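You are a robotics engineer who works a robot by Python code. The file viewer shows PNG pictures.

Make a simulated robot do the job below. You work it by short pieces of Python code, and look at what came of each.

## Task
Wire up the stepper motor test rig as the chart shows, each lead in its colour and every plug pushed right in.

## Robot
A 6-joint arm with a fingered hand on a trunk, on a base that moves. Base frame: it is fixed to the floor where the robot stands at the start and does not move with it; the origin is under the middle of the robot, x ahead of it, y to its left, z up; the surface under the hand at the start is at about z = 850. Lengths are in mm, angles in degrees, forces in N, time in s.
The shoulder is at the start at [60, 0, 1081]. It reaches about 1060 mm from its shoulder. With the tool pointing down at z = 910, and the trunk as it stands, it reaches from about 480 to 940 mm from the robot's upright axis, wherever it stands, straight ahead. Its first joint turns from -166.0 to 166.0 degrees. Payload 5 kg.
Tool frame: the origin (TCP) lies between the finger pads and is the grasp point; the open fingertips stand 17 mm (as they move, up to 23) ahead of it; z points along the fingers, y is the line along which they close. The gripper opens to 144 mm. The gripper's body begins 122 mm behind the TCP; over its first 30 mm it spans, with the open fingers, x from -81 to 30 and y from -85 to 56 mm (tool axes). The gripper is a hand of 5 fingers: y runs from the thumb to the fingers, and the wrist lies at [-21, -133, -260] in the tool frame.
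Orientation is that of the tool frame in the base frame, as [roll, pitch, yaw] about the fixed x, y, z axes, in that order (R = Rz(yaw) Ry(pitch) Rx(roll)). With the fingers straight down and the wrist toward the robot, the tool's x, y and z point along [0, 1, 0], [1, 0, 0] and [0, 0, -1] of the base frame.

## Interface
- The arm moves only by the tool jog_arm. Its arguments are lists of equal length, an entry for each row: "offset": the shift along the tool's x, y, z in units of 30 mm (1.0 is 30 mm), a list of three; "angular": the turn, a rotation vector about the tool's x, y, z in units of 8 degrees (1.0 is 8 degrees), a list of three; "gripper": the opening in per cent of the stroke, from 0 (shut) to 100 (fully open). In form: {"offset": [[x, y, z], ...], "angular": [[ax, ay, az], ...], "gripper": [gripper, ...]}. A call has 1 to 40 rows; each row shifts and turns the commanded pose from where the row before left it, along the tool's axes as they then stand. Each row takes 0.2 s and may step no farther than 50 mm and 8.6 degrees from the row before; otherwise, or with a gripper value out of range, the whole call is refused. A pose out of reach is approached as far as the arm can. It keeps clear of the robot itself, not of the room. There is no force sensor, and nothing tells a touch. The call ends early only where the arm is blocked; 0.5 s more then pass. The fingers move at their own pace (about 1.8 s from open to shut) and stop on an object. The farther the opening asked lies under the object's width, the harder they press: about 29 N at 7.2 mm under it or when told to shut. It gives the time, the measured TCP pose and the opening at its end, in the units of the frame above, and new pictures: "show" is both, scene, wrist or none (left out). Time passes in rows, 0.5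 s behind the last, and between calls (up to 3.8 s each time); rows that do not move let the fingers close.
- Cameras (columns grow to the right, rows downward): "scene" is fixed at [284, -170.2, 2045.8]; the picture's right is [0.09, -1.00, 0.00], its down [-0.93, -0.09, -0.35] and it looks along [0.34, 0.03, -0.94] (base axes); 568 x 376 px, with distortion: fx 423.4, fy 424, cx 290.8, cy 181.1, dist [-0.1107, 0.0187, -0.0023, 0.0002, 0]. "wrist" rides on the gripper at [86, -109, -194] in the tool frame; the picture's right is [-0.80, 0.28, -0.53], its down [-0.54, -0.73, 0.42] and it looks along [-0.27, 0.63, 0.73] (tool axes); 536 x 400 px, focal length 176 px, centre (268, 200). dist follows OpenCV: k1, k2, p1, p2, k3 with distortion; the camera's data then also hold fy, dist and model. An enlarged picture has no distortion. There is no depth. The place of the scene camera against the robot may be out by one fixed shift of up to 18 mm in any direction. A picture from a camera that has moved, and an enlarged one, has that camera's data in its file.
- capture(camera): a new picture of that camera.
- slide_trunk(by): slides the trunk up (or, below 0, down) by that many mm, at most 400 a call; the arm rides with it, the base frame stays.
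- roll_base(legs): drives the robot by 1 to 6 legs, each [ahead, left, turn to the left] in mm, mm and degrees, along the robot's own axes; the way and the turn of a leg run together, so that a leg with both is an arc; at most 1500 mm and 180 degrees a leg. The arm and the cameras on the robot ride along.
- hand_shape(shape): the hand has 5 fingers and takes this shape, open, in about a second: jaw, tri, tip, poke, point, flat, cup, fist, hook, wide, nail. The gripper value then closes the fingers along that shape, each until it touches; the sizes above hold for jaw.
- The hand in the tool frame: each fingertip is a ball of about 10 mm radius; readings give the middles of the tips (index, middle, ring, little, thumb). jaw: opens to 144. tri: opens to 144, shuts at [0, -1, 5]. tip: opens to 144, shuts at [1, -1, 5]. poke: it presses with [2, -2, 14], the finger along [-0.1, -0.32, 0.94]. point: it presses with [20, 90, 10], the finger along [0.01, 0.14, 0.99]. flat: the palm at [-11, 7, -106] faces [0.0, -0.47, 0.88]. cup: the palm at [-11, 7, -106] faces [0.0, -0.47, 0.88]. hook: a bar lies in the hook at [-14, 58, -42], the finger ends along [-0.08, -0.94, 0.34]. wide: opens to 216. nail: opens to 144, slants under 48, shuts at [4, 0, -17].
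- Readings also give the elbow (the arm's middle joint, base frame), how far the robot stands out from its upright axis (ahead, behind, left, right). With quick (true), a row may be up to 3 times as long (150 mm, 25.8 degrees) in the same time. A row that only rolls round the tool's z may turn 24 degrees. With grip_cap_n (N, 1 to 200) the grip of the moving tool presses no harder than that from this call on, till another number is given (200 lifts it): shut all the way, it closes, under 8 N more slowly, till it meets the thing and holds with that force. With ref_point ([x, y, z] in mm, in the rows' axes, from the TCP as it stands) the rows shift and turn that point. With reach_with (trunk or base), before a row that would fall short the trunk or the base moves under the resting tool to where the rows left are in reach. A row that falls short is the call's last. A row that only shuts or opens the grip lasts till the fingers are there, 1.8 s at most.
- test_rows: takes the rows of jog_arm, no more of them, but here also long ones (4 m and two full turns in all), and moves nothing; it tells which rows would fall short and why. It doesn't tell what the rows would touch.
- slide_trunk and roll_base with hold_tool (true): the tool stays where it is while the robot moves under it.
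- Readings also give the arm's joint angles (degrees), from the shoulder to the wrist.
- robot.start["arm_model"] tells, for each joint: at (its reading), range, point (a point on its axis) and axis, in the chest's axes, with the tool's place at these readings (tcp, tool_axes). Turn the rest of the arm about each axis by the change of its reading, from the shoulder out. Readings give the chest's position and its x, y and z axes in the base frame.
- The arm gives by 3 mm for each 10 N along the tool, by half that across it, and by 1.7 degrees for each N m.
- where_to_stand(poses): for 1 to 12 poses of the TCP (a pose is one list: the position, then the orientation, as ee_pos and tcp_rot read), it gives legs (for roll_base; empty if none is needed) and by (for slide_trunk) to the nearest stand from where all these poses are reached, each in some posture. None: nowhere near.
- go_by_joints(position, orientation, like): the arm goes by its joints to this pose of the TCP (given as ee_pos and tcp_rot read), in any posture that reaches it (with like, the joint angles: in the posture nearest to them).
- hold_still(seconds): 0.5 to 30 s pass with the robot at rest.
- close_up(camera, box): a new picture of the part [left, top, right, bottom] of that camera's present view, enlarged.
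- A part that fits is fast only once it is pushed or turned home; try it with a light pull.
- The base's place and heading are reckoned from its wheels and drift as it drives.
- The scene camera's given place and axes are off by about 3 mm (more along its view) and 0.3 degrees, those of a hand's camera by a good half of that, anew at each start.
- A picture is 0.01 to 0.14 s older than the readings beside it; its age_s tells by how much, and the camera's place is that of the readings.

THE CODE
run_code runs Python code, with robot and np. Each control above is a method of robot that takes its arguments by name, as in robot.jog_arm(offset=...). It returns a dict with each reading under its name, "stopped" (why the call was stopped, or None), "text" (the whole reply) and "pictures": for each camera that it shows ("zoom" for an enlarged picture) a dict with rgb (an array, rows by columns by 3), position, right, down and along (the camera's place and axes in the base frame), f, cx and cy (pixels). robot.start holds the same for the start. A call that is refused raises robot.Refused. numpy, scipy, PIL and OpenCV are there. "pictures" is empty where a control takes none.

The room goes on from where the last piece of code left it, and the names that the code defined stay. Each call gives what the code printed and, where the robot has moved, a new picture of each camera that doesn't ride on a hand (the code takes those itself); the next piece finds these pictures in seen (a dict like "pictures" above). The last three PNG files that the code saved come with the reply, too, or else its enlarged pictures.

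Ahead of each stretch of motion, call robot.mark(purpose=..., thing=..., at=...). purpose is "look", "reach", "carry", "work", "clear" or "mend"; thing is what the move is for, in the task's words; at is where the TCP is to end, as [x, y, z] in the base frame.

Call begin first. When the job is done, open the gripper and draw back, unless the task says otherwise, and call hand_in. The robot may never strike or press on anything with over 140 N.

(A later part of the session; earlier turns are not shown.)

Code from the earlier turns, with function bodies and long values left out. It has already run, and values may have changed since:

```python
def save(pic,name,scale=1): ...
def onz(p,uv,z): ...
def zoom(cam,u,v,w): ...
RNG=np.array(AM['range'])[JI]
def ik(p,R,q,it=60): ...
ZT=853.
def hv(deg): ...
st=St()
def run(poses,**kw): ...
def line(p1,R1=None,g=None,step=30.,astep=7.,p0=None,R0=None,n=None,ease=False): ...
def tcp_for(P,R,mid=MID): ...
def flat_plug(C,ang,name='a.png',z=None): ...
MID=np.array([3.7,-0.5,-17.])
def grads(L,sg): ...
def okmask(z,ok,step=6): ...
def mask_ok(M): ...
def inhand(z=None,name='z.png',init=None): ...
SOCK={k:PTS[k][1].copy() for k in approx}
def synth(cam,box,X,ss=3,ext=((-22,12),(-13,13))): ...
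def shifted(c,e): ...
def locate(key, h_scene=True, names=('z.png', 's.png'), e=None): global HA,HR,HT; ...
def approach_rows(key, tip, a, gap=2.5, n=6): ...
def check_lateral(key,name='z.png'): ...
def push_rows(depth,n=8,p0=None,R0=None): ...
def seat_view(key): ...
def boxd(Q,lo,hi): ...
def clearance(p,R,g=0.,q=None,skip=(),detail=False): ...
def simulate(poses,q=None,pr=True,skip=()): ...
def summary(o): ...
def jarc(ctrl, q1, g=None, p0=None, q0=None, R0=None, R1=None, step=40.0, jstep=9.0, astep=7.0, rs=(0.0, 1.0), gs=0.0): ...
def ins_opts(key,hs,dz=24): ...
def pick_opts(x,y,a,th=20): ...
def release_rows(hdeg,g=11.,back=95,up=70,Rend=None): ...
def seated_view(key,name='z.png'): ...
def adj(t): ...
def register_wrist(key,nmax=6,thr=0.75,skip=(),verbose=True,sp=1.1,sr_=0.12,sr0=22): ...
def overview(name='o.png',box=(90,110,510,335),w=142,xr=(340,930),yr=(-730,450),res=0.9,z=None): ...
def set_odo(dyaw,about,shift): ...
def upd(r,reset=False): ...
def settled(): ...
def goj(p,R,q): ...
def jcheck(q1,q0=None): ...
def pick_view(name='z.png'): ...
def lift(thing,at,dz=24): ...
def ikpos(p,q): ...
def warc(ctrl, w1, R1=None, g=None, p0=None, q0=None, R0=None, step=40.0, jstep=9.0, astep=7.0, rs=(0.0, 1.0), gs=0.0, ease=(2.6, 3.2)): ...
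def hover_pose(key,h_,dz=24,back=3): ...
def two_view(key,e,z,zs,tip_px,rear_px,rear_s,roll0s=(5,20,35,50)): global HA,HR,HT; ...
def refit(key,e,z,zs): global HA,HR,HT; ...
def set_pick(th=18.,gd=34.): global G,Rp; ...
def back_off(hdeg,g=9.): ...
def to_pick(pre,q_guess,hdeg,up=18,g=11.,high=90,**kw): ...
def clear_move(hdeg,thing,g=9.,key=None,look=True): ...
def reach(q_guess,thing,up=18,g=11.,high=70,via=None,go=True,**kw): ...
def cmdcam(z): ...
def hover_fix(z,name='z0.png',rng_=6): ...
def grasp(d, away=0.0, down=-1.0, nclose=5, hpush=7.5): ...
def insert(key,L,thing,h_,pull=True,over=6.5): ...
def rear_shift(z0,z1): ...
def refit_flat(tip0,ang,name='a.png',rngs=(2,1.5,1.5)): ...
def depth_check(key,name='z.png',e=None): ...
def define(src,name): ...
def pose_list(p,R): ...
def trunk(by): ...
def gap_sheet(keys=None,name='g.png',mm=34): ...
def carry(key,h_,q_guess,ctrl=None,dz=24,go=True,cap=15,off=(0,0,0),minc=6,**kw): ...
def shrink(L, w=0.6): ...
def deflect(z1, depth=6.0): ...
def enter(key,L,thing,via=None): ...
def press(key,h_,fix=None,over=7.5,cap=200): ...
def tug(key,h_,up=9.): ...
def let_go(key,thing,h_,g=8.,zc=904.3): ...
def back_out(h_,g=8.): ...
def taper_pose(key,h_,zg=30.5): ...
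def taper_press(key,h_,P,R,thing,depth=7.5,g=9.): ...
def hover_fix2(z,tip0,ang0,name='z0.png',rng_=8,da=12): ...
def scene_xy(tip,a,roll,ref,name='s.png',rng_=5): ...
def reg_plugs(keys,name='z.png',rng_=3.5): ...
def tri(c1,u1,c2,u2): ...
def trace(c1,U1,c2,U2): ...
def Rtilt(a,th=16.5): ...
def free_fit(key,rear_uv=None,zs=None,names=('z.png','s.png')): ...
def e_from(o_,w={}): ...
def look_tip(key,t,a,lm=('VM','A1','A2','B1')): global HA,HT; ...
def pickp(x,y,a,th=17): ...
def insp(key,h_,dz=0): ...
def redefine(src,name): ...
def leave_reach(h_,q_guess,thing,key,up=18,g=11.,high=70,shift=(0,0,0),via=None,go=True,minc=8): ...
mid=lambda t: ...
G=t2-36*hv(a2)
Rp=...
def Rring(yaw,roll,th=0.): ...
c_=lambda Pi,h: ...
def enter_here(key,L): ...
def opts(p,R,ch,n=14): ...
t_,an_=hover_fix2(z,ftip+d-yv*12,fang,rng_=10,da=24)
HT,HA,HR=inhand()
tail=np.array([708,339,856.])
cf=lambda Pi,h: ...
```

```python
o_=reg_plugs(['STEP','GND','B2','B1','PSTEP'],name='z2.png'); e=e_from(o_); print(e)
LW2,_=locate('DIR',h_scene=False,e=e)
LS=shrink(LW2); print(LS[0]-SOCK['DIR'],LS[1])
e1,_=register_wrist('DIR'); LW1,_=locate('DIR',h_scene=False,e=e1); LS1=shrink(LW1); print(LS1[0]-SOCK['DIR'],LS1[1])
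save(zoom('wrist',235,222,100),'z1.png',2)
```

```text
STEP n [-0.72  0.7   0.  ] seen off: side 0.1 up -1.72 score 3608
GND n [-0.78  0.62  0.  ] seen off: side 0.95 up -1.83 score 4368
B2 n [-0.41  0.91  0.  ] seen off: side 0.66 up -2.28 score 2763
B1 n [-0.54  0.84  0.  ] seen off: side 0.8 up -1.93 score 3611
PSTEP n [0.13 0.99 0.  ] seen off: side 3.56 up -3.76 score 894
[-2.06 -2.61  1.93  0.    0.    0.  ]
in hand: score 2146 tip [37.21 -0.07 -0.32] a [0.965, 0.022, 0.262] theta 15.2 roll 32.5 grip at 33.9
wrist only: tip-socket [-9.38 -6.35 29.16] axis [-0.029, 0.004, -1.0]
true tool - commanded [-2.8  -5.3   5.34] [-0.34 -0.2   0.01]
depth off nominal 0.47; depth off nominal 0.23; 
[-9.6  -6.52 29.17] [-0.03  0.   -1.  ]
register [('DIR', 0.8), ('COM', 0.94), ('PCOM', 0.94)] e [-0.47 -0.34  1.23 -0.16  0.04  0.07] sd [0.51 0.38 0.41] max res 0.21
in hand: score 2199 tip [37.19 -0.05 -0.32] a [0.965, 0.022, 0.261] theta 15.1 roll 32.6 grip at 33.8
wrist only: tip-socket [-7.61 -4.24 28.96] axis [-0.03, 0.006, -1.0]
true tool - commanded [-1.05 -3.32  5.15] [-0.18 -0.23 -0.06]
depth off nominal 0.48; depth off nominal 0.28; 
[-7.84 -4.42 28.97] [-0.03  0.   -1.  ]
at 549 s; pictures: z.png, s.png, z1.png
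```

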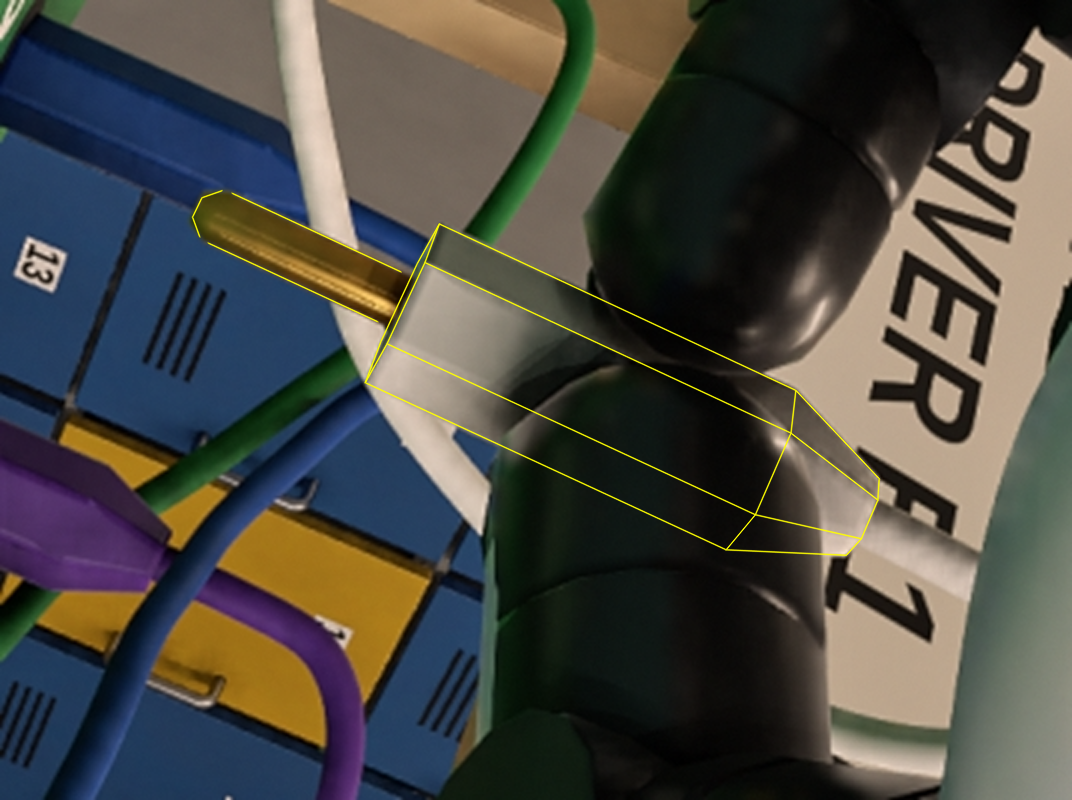

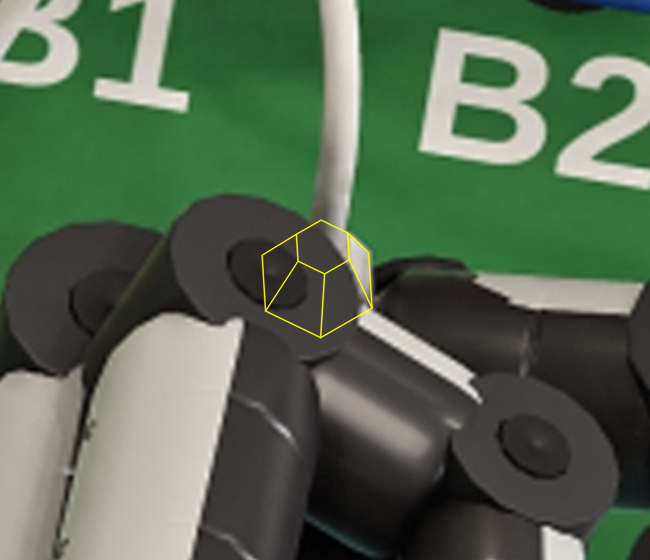

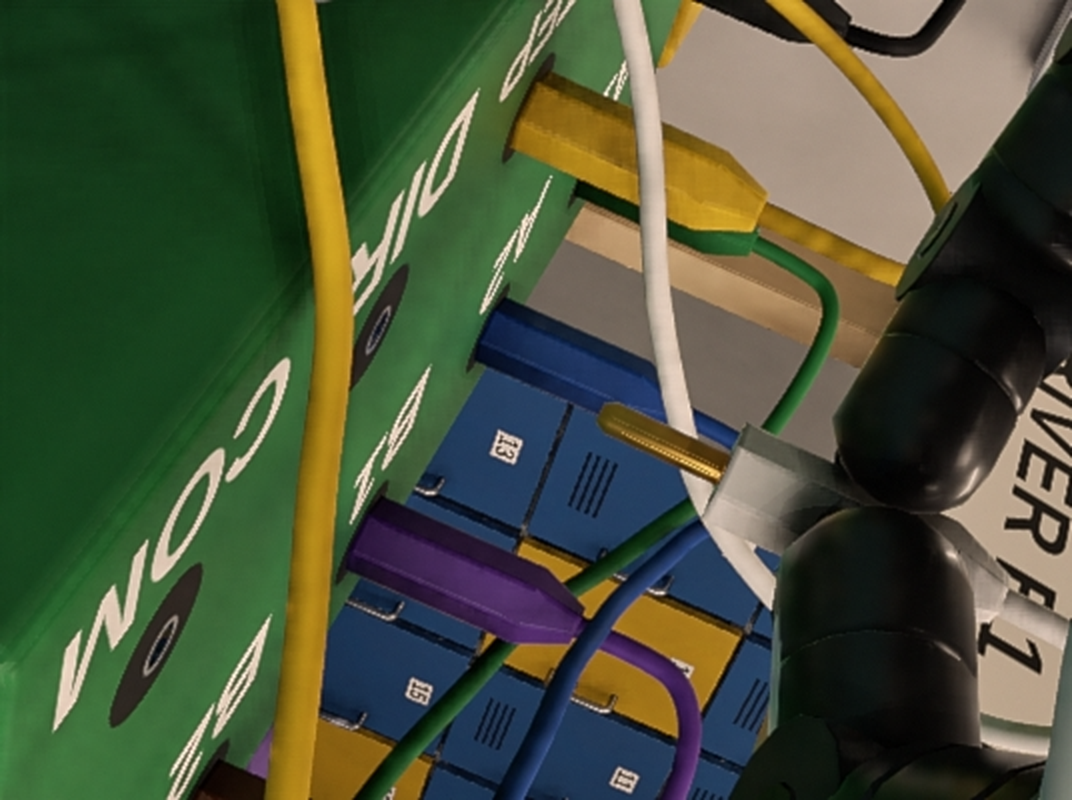

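```python
tipm=SOCK['DIR']+[-7.75,-4.6,29.2]
ok=enter('DIR',(tipm,LS1[1]),'white plug into driver DIR',short=False); print(ok)
save(zoom('wrist',250,230,70),'z1.png',2)
```

```text
t 551.7 stop None pos [ 778.77 -183.21  929.7 ] err [ 1.44 -3.07  4.75] rot err [-0.46 -0.25 -0.2 ] w 2.5 tips [4.4, 11.9, -16.0] [5.0, -14.2, -18.2] q [ 31.7  43.3  96.3 -64.9 -86.2 -14.9] chest 1081.3
settled [ 778.84 -182.79  929.64] err [ 1.51 -2.65  4.69] rot err [-0.34 -0.18  0.08]
hand lag 0.8 plug shift 0.75 -> pin in by 4.9 | give tip,rear,axial [-0.68  0.31  0.4 ] fix [-0.42  0.53  0.  ]
True
at 552 s; pictures: scene, z1.png
```

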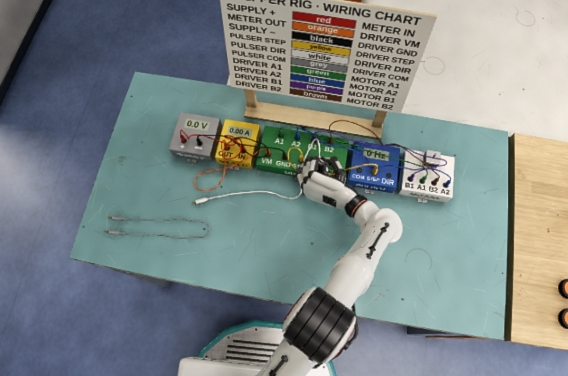

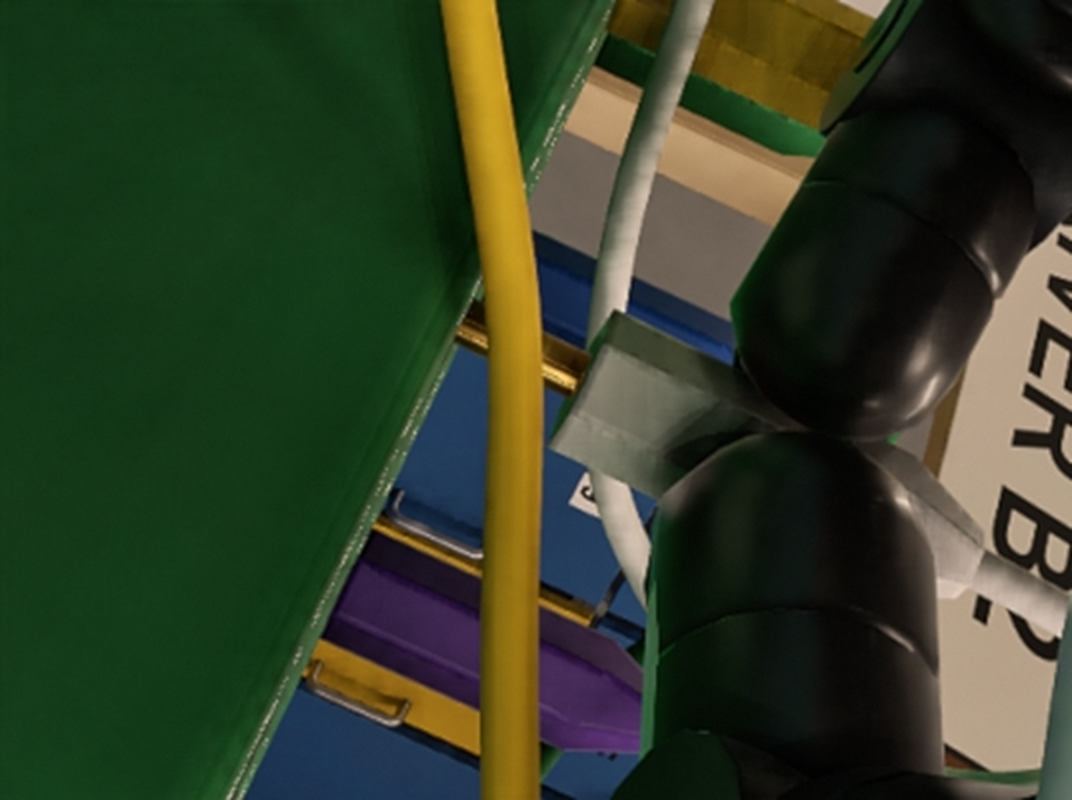

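```python
press('DIR',10); tug('DIR',10,up=10)
```

```text
t 553.2 stop None pos [ 777.77 -184.31  918.5 ] err [ 1.65 -4.57 10.55] rot err [-0.41 -0.55 -0.2 ] w 0.4 tips [5.2, 10.8, -15.6] [2.3, -12.0, -17.1] q [ 31.9  44.8  96.1 -64.3 -86.5 -16.4] chest 1080.3
camera height corrected by -0.5
camera [ 592.43 -325.52  890.12] px/mm at plug 14.3
t 554.5 stop None pos [ 776.87 -182.91  920.6 ] err [ 0.35 -3.24  2.65] rot err [-0.28 -0.31 -0.12] w 1.8 tips [5.2, 10.8, -15.6] [5.4, -14.2, -16.6] q [ 31.9  44.1  96.4 -64.6 -86.4 -15.8] chest 1080.5
camera height corrected by 0.3
camera [ 592.22 -323.72  894.  ] px/mm at plug 14.4
at 554 s; pictures: scene, z2.png, z.png
```

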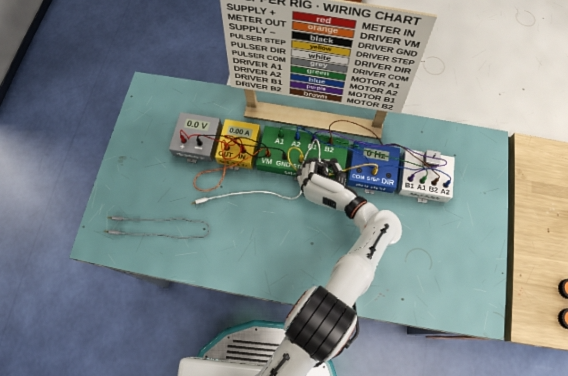

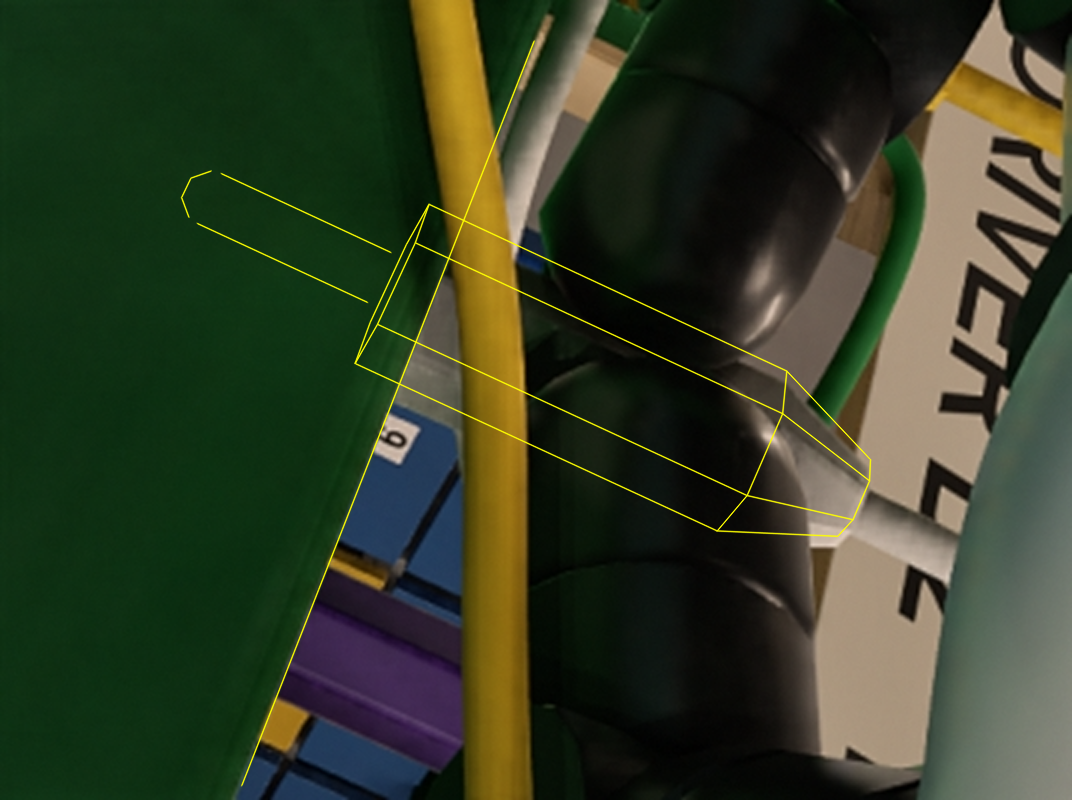

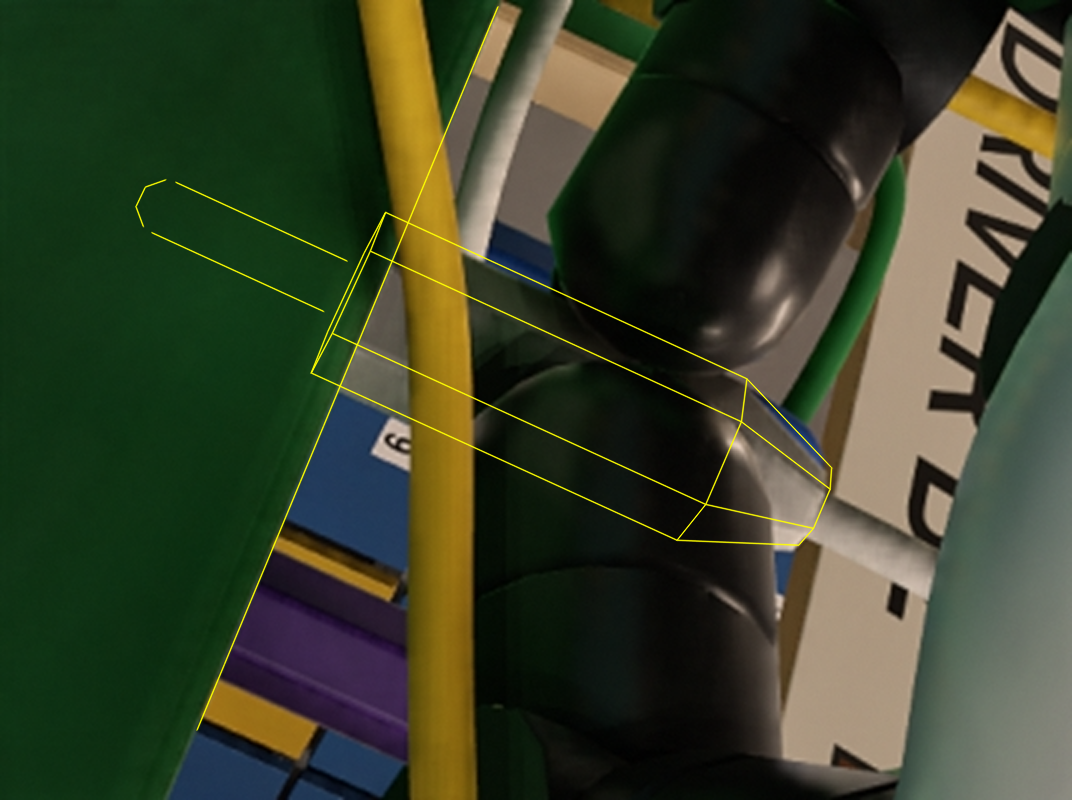

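```python
let_go('DIR','white plug in driver DIR',10)
G1=flat_plug((556,393),90,'a.png'); ftip,fang,froll=flat_plug((513,393),90,'b.png'); set_pick(th=17,gd=36.5); print(G, Rp.T@(G1[0]-36.5*hv(G1[1])-G))
print(opts(tcp_for(G,Rp,MID),Rp,st.ch))
leave_reach(10,[-52,24,118,100,-22,-38],'grey lead plug','DIR',via=st.cp+[-170,-10,130],go=False)
```

```text
t 556.5 stop None pos [ 777.67 -184.51  933.5 ] err [ 1.16 -4.84  4.71] rot err [-0.28 -0.31 -0.12] w 11.5 tips [5.0, 16.8, -14.1] [4.1, -17.3, -17.6] q [ 31.8  42.8  96.6 -65.  -86.3 -14.7] chest 1080.6
camera z 905.5654240136062
tip [553.89 422.45 856.46] ang 91.1 roll 0.3
tip [513.   423.02 856.46] ang 89.8 roll 49.8
[512.88 386.52 862.16] [-2.08 41.74  5.32]
[[-49, 25, 117, -90, 21, 128, 25], [-49, 25, 117, 101, -21, -41, 25]]
{'ok': False, 'n': 30, 'maxstep': np.float64(8.5), 'travel': 201, 'sv': 26, 'clr': [(17, 'STEP'), (29, 'boxes'), (71, 'bench'), (84, 'bench'), (94, 'bench'), (103, 'bench'), (116, 'bench'), (119, 'bench'), (114, 'bench'), (109, 'bench'), (105, 'bench'), (100, 'bench'), (91, 'bench'), (70, 'bench'), (30, 'bench')], 'q': array([-49.,  23., 116., 107., -21., -48.])}
NOT RUN [[771.0, -181.0, 929.0], [758.0, -183.0, 932.0], [740.0, -186.0, 940.0], [718.0, -181.0, 958.0], [696.0, -166.0, 973.0], [677.0, -145.0, 983.0], [660.0, -119.0, 990.0], [645.0, -92.0, 994.0], [633.0, -66.0, 996.0], [623.0, -42.0, 997.0], [614.0, -18.0, 997.0], [606.0, 4.0, 996.0], [599.0, 27.0, 995.0], [591.0, 49.0, 993.0], [585.0, 71.0, 991.0], [579.0, 93.0, 988.0], [572.0, 115.0, 985.0], [567.0, 137.0, 981.0], [561.0, 159.0, 977.0], [556.0, 179.0, 973.0], [551.0, 200.0, 968.0], [547.0, 220.0, 963.0], [542.0, 241.0, 957.0], [537.0, 263.0, 951.0], [532.0, 287.0, 942.0], [527.0, 314.0, 931.0], [521.0, 345.0, 915.0], [516.0, 373.0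, 894.0], [514.0, 386.0, 874.0], [513.0, 388.0, 863.0]]
at 557 s; pictures: scene, g.png, a.png, b.png
```

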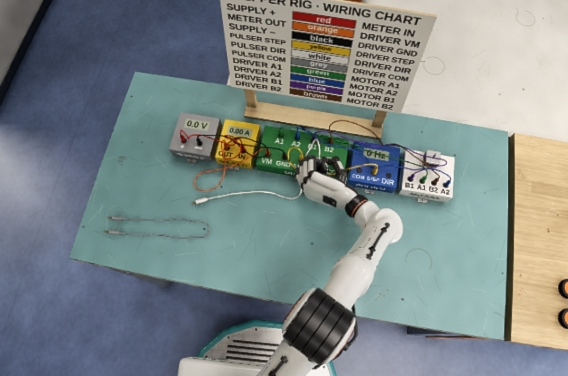

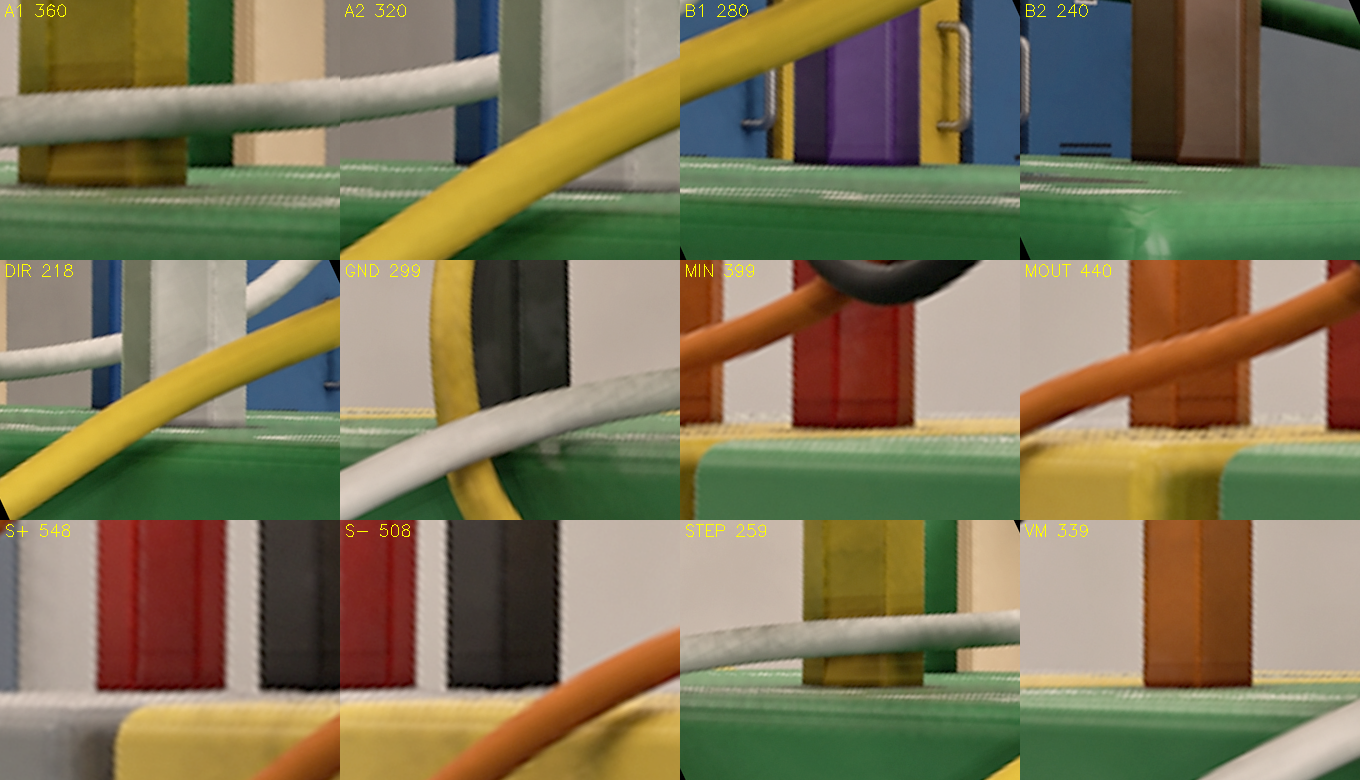

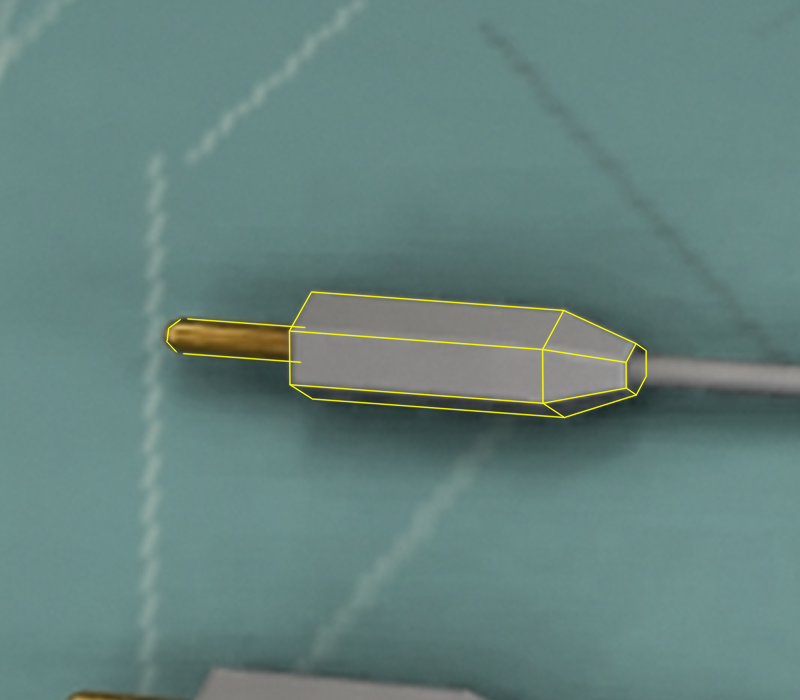

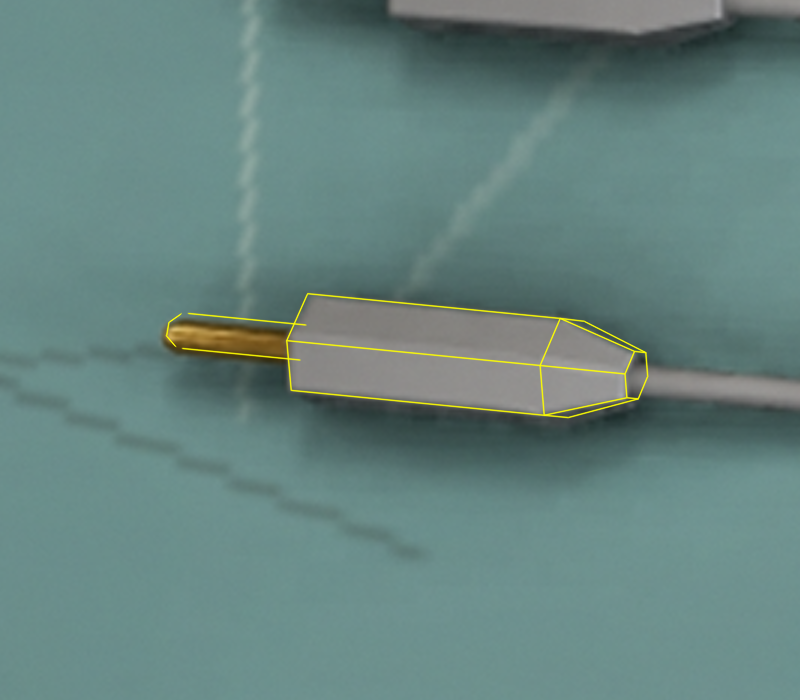

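```python
o=simulate(st.ps,pr=False,skip=('DIR',))
for p,x in zip(st.ps,o): print(np.round(p[0]),np.round(x[0]),x[1],round(x[3]))
print(RNG)
```

```text
[ 771. -181.  929.] [ 31.  43.  98. -65. -87. -15.] True 86
[ 758. -183.  932.] [ 32.  41. 100. -65. -87. -16.] True 87
[ 740. -186.  940.] [ 33.  39. 103. -65. -88. -16.] True 88
[ 718. -181.  958.] [ 34.  34. 108. -65. -88. -16.] True 90
[ 696. -166.  973.] [ 33.  28. 117. -61. -87. -17.] True 92
[ 677. -145.  983.] [ 32.  22. 125. -55. -84. -18.] True 91
[ 660. -119.  990.] [ 28.  17. 133. -47. -81. -19.] True 85
[645. -92. 994.] [ 23.  12. 140. -39. -78. -21.] True 78
[633. -66. 996.] [ 18.   8. 145. -30. -75. -23.] True 71
[623. -42. 997.] [ 12.   5. 149. -22. -71. -24.] False 65
[614. -18. 997.] [  5.   2. 151. -13. -68. -26.] False 61
[606.   4. 996.] [ -1.   0. 153.  -5. -65. -27.] False 58
[599.  27. 995.] [ -7.  -2. 154.   4. -61. -29.] False 55
[591.  49. 993.] [-14.  -3. 154.  12. -58. -30.] False 53
[585.  71. 991.] [-19.  -4. 153.  21. -55. -32.] False 52
[579.  93. 988.] [-25.  -4. 152.  29. -52. -34.] False 51
[572. 115. 985.] [-29.  -4. 150.  38. -48. -35.] False 50
[567. 137. 981.] [-33.  -4. 148.  46. -45. -37.] False 48
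[561. 159. 977.] [-36.  -3. 145.  54. -42. -38.] False 47
[556. 179. 973.] [-38.  -2. 143.  61. -39. -39.] True 45
[551. 200. 968.] [-40.  -1. 140.  68. -36. -41.] True 43
[547. 220. 963.] [-42.   1. 137.  75. -34. -42.] True 40
[542. 241. 957.] [-43.   2. 135.  82. -31. -43.] True 38
[537. 263. 951.] [-43.   4. 132.  88. -29. -44.] True 35
[532. 287. 942.] [-44.   6. 129.  94. -26. -46.] True 32
[527. 314. 931.] [-45.   9. 126. 101. -24. -47.] True 29
[521. 345. 915.] [-46.  13. 123. 107. -21. -48.] True 27
[516. 373. 894.] [-48.  18. 119. 107. -21. -48.] True 26
[514. 386. 874.] [-49.  21. 117. 107. -21. -48.] True 26
[513. 388. 863.] [-49.  23. 116. 107. -21. -48.] True 26
[[-164.  164.]
 [ -84.  118.]
 [   2.  147.]
 [-164.  164.]
 [-164.  164.]
 [-172.  172.]]
at 557 s; pictures: none, as the robot has not moved
```

```python
Ph=tcp_for(G+[0,0,18],Rp,MID)+[-1.5,3.5,0]; q1,ok=ik(Ph-st.ch,Rp,[-52,24,118,100,-22,-38])
h=hv(10); p0=st.cp.copy(); ps0=[(p0-h*a+[0,0,b],st.cR,8.) for a,b in ((6,0.5),(19,3),(37,11))]
ps=ps0+warc([p0-h*120+[0,0,110],np.array([760,120,1090.]),Ph+[30,-10,130],Ph],q1,R1=Rp,g=11.,p0=ps0[-1][0],rs=(0.05,0.9),ease=(1.3,3.2),jstep=10.)
o=simulate(ps,pr=False,skip=('DIR',)); print(summary(o)); print([int(x[0][2]) for x in o])
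if all(x[1] for x in o) and min(x[4][0] for x in o)>8 and max(x[0][2] for x in o)<143:
    robot.mark(purpose='reach',thing='grey lead plug',at=tcp_for(G,Rp,MID).tolist()); run(ps); z=pick_view(); d=hover_fix(z,rng_=7)
```

```text
{'ok': True, 'n': 29, 'maxstep': np.float64(9.5), 'travel': 194, 'sv': 27, 'clr': [(17, 'STEP'), (29, 'boxes'), (79, 'STEP'), (99, 'bench'), (110, 'bench'), (123, 'bench'), (142, 'bench'), (150, 'bench'), (144, 'bench'), (138, 'bench'), (130, 'bench'), (118, 'bench'), (96, 'bench'), (50, 'bench'), (18, 'bench')], 'q': array([-50.,  23., 116., 108., -21., -48.])}
[98, 100, 103, 107, 115, 122, 128, 133, 137, 139, 141, 141, 141, 139, 138, 136, 134, 132, 130, 128, 126, 124, 123, 121, 120, 118, 117, 116, 116]
t 563.3 stop None pos [517.78 386.67 861.7 ] err [ 5.89 -4.78 -1.12] rot err [-0.3  -0.67 -0.24] w 16.8 tips [4.2, 17.7, -16.2] [2.8, -19.2, -18.7] q [-48.2  22.9 116.8 105.5 -21.5 -46.4] chest 1080.7
plug seen off by [-5.16  3.11  0.  ]
at 563 s; pictures: scene, z.png, z0.png
```

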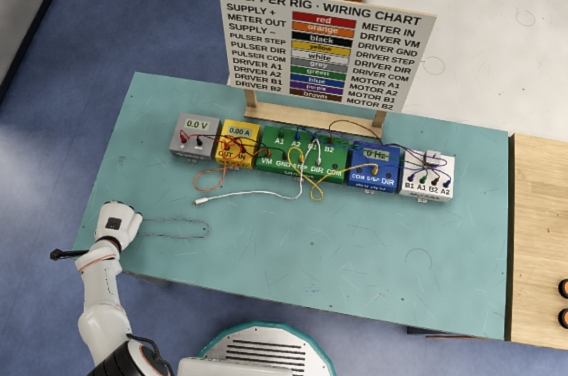

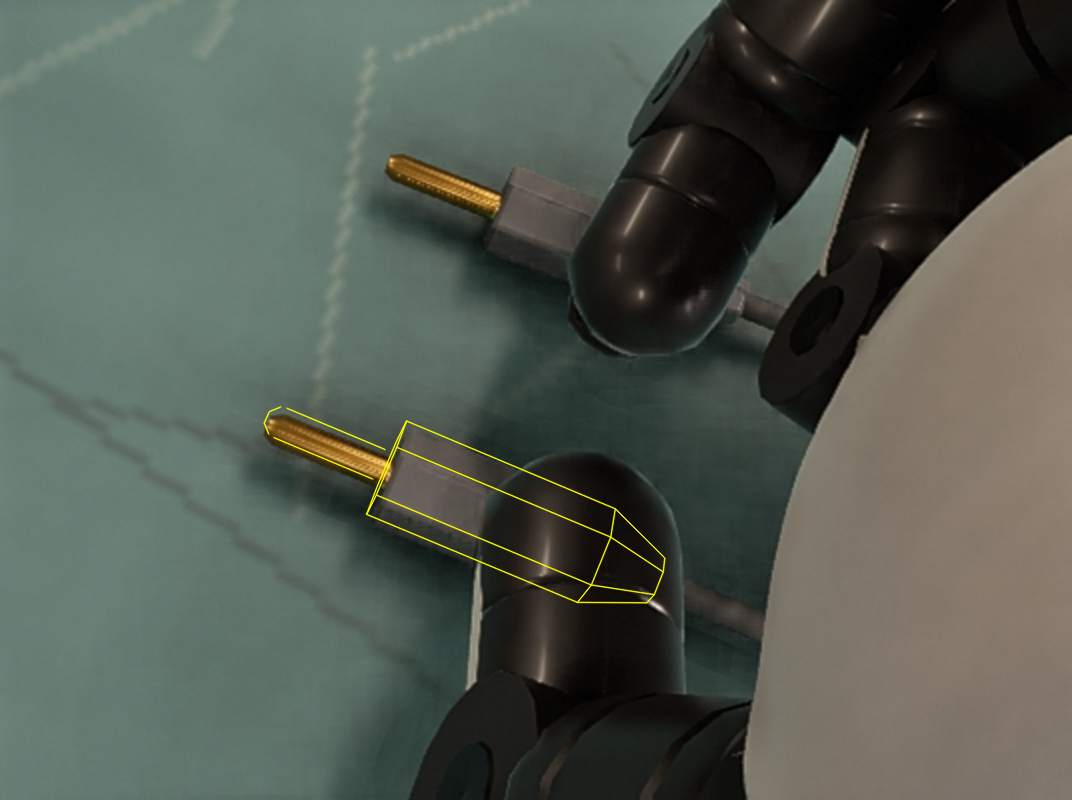

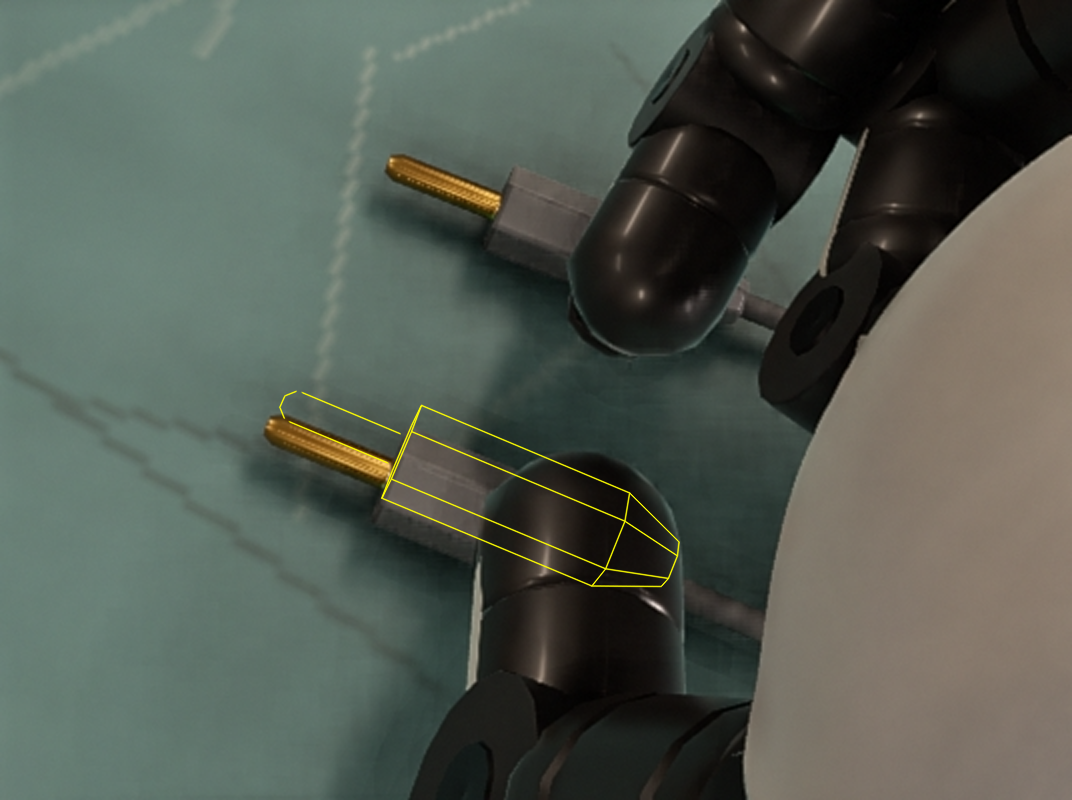

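```python
c=cmdcam(z); t0=onz(c,(265.5/2-0.25,427/2-0.25),ZT+5.3); print(t0,t0-ftip)
t_,an_=hover_fix2(z,t0,fang,rng_=1.5,da=2); d=t_-ftip; print(d,an_)
```

```text
[503.89 426.48 856.46] [-9.11  3.46 -0.  ]
[-0.28 -0.22  1.01] [504.11 426.2  856.46]
[-8.9   3.18 -0.  ] 90.82017331111074
at 563 s; pictures: z0.png
```

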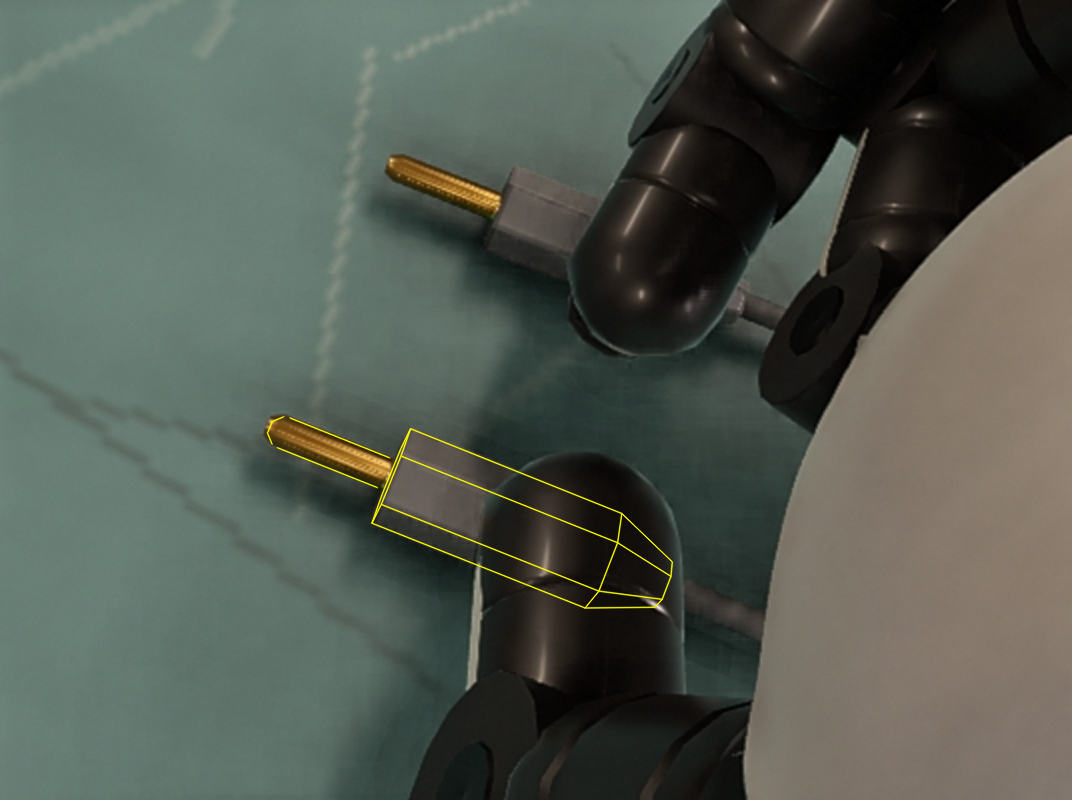

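```python
yv=Rp[:,1]; a_=hv(fang); P=tcp_for(G+d+a_*3.0,Rp,MID); far=15+5.7; hp_=7.5
ps=[(P+[0,0,z_]-yv*y_,Rp,st.g) for z_,y_ in ((17,-3),(14,0),(9.5,0),(hp_,2),(hp_,far*.4),(hp_,far*.75),(hp_,far),(hp_,far-1))]
o=simulate(ps,pr=False); print(summary(o)); run(ps)
z=zoom('wrist',262,232,100); t_,an_=hover_fix2(z,ftip+d-yv*15,fang,rng_=10,da=24); print(an_)
```

```text
{'ok': True, 'n': 8, 'maxstep': np.float64(1.9), 'travel': 10, 'sv': 27, 'clr': [(17, 'bench'), (9, 'bench'), (7, 'bench'), (7, 'bench')], 'q': array([-52.,  22., 119., 102., -23., -39.])}
t 565.0 stop None pos [486.96 390.68 848.4 ] err [ 2.16 -3.52 -3.92] rot err [-0.4  -0.77 -0.06] w 16.3 tips [4.2, 17.7, -16.2] [2.8, -19.2, -18.7] q [-51.3  22.5 120.   99.3 -23.5 -36.3] chest 1080.7
[-2.35  4.   10.14] [485.1  423.92 856.46]
99.95410218865408
at 565 s; pictures: scene, z0.png
```

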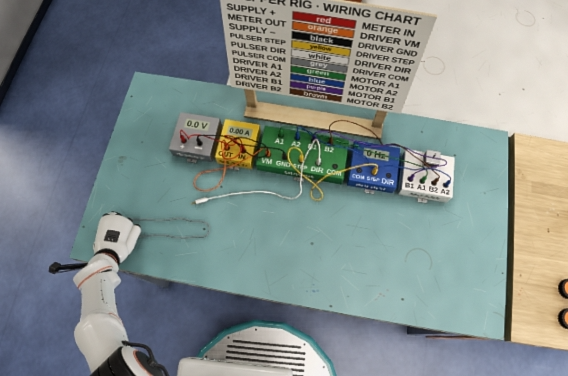

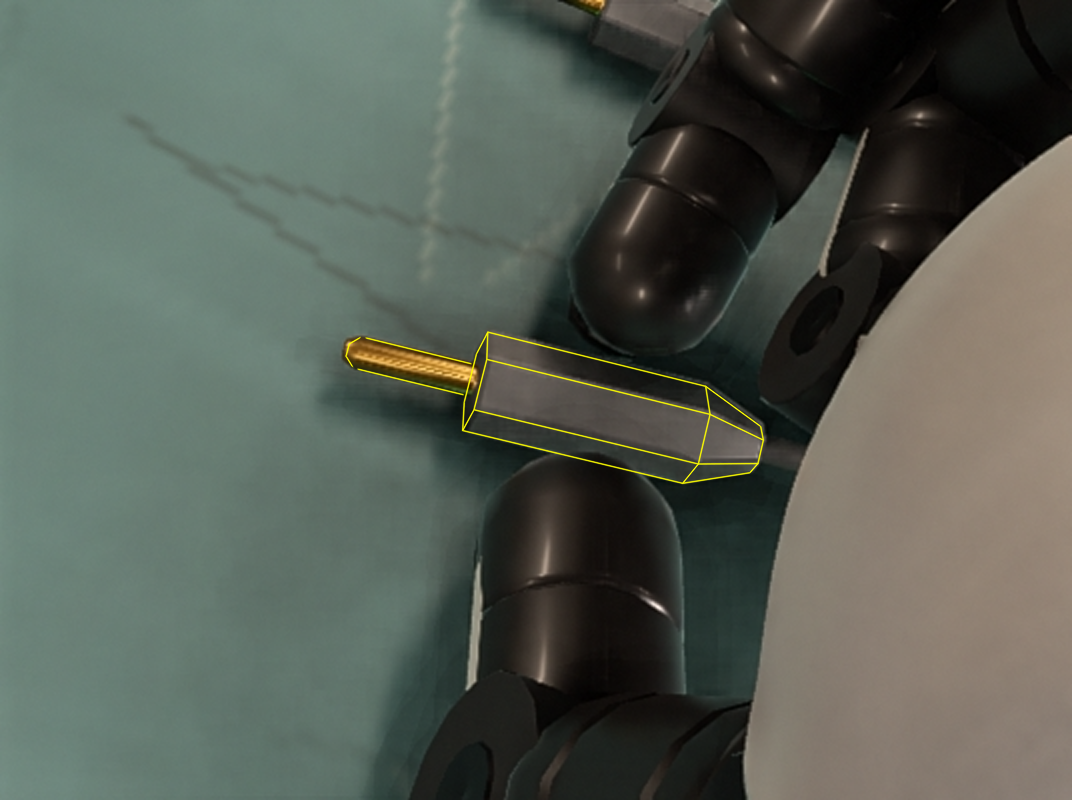

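```python
settled(); dzc=st.p[2]-st.cp[2]; st.cp[2]+=dzc
z=zoom('wrist',262,232,100); t_,an_=hover_fix2(z,t_,an_,rng_=4,da=2)
ftip,fang=t_.copy(),an_; set_pick(th=17,gd=36.5); print(G,an_, summary(simulate(line(tcp_for(G,Rp,MID),Rp,n=4),pr=False)))
grasp(np.zeros(3),away=0,down=-1.8)
lift('grey lead to pulser COM',insp('PCOM',-30)[0]); HT,HA,HR=inhand()
```

```text
settled [489.04 389.23 848.35] err [ 4.24 -4.97 -3.96] rot err [-0.42 -0.89 -0.26]
[0.72 2.17 0.81] [482.84 424.25 856.46]
[489.65 388.39 862.16] 100.76357065608362 {'ok': True, 'n': 4, 'maxstep': np.float64(6.5), 'travel': 20, 'sv': 14, 'clr': [(3, 'bench'), (1, 'bench')], 'q': array([-48.,  23., 120.,  80., -12., -35.])}
t 568.0 stop None pos [494.09 384.1  843.7 ] err [ 4.21 -5.79  0.68] rot err [-0.62 -0.51 -0.1 ] w 4.1 tips [5.1, 10.8, -16.0] [3.6, -13.8, -18.0] q [-46.3  22.4 120.6  80.6 -12.2 -36.1] chest 1080.7
t 569.0 stop None pos [492.48 387.   867.3 ] err [ 2.6  -2.9   0.28] rot err [-0.62 -0.51 -0.1 ] w 4.0 tips [5.1, 10.8, -16.0] [3.6, -13.8, -18.0] q [-46.5  19.5 120.5  97.6 -12.1 -53.2] chest 1080.7
in hand: score 1694 tip [37.8  -0.66 -0.52] a [0.964, 0.003, 0.267] theta 15.5 roll 32.2 grip at 34.3
at 569 s; pictures: scene, z0.png, z1.png, z.png
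```

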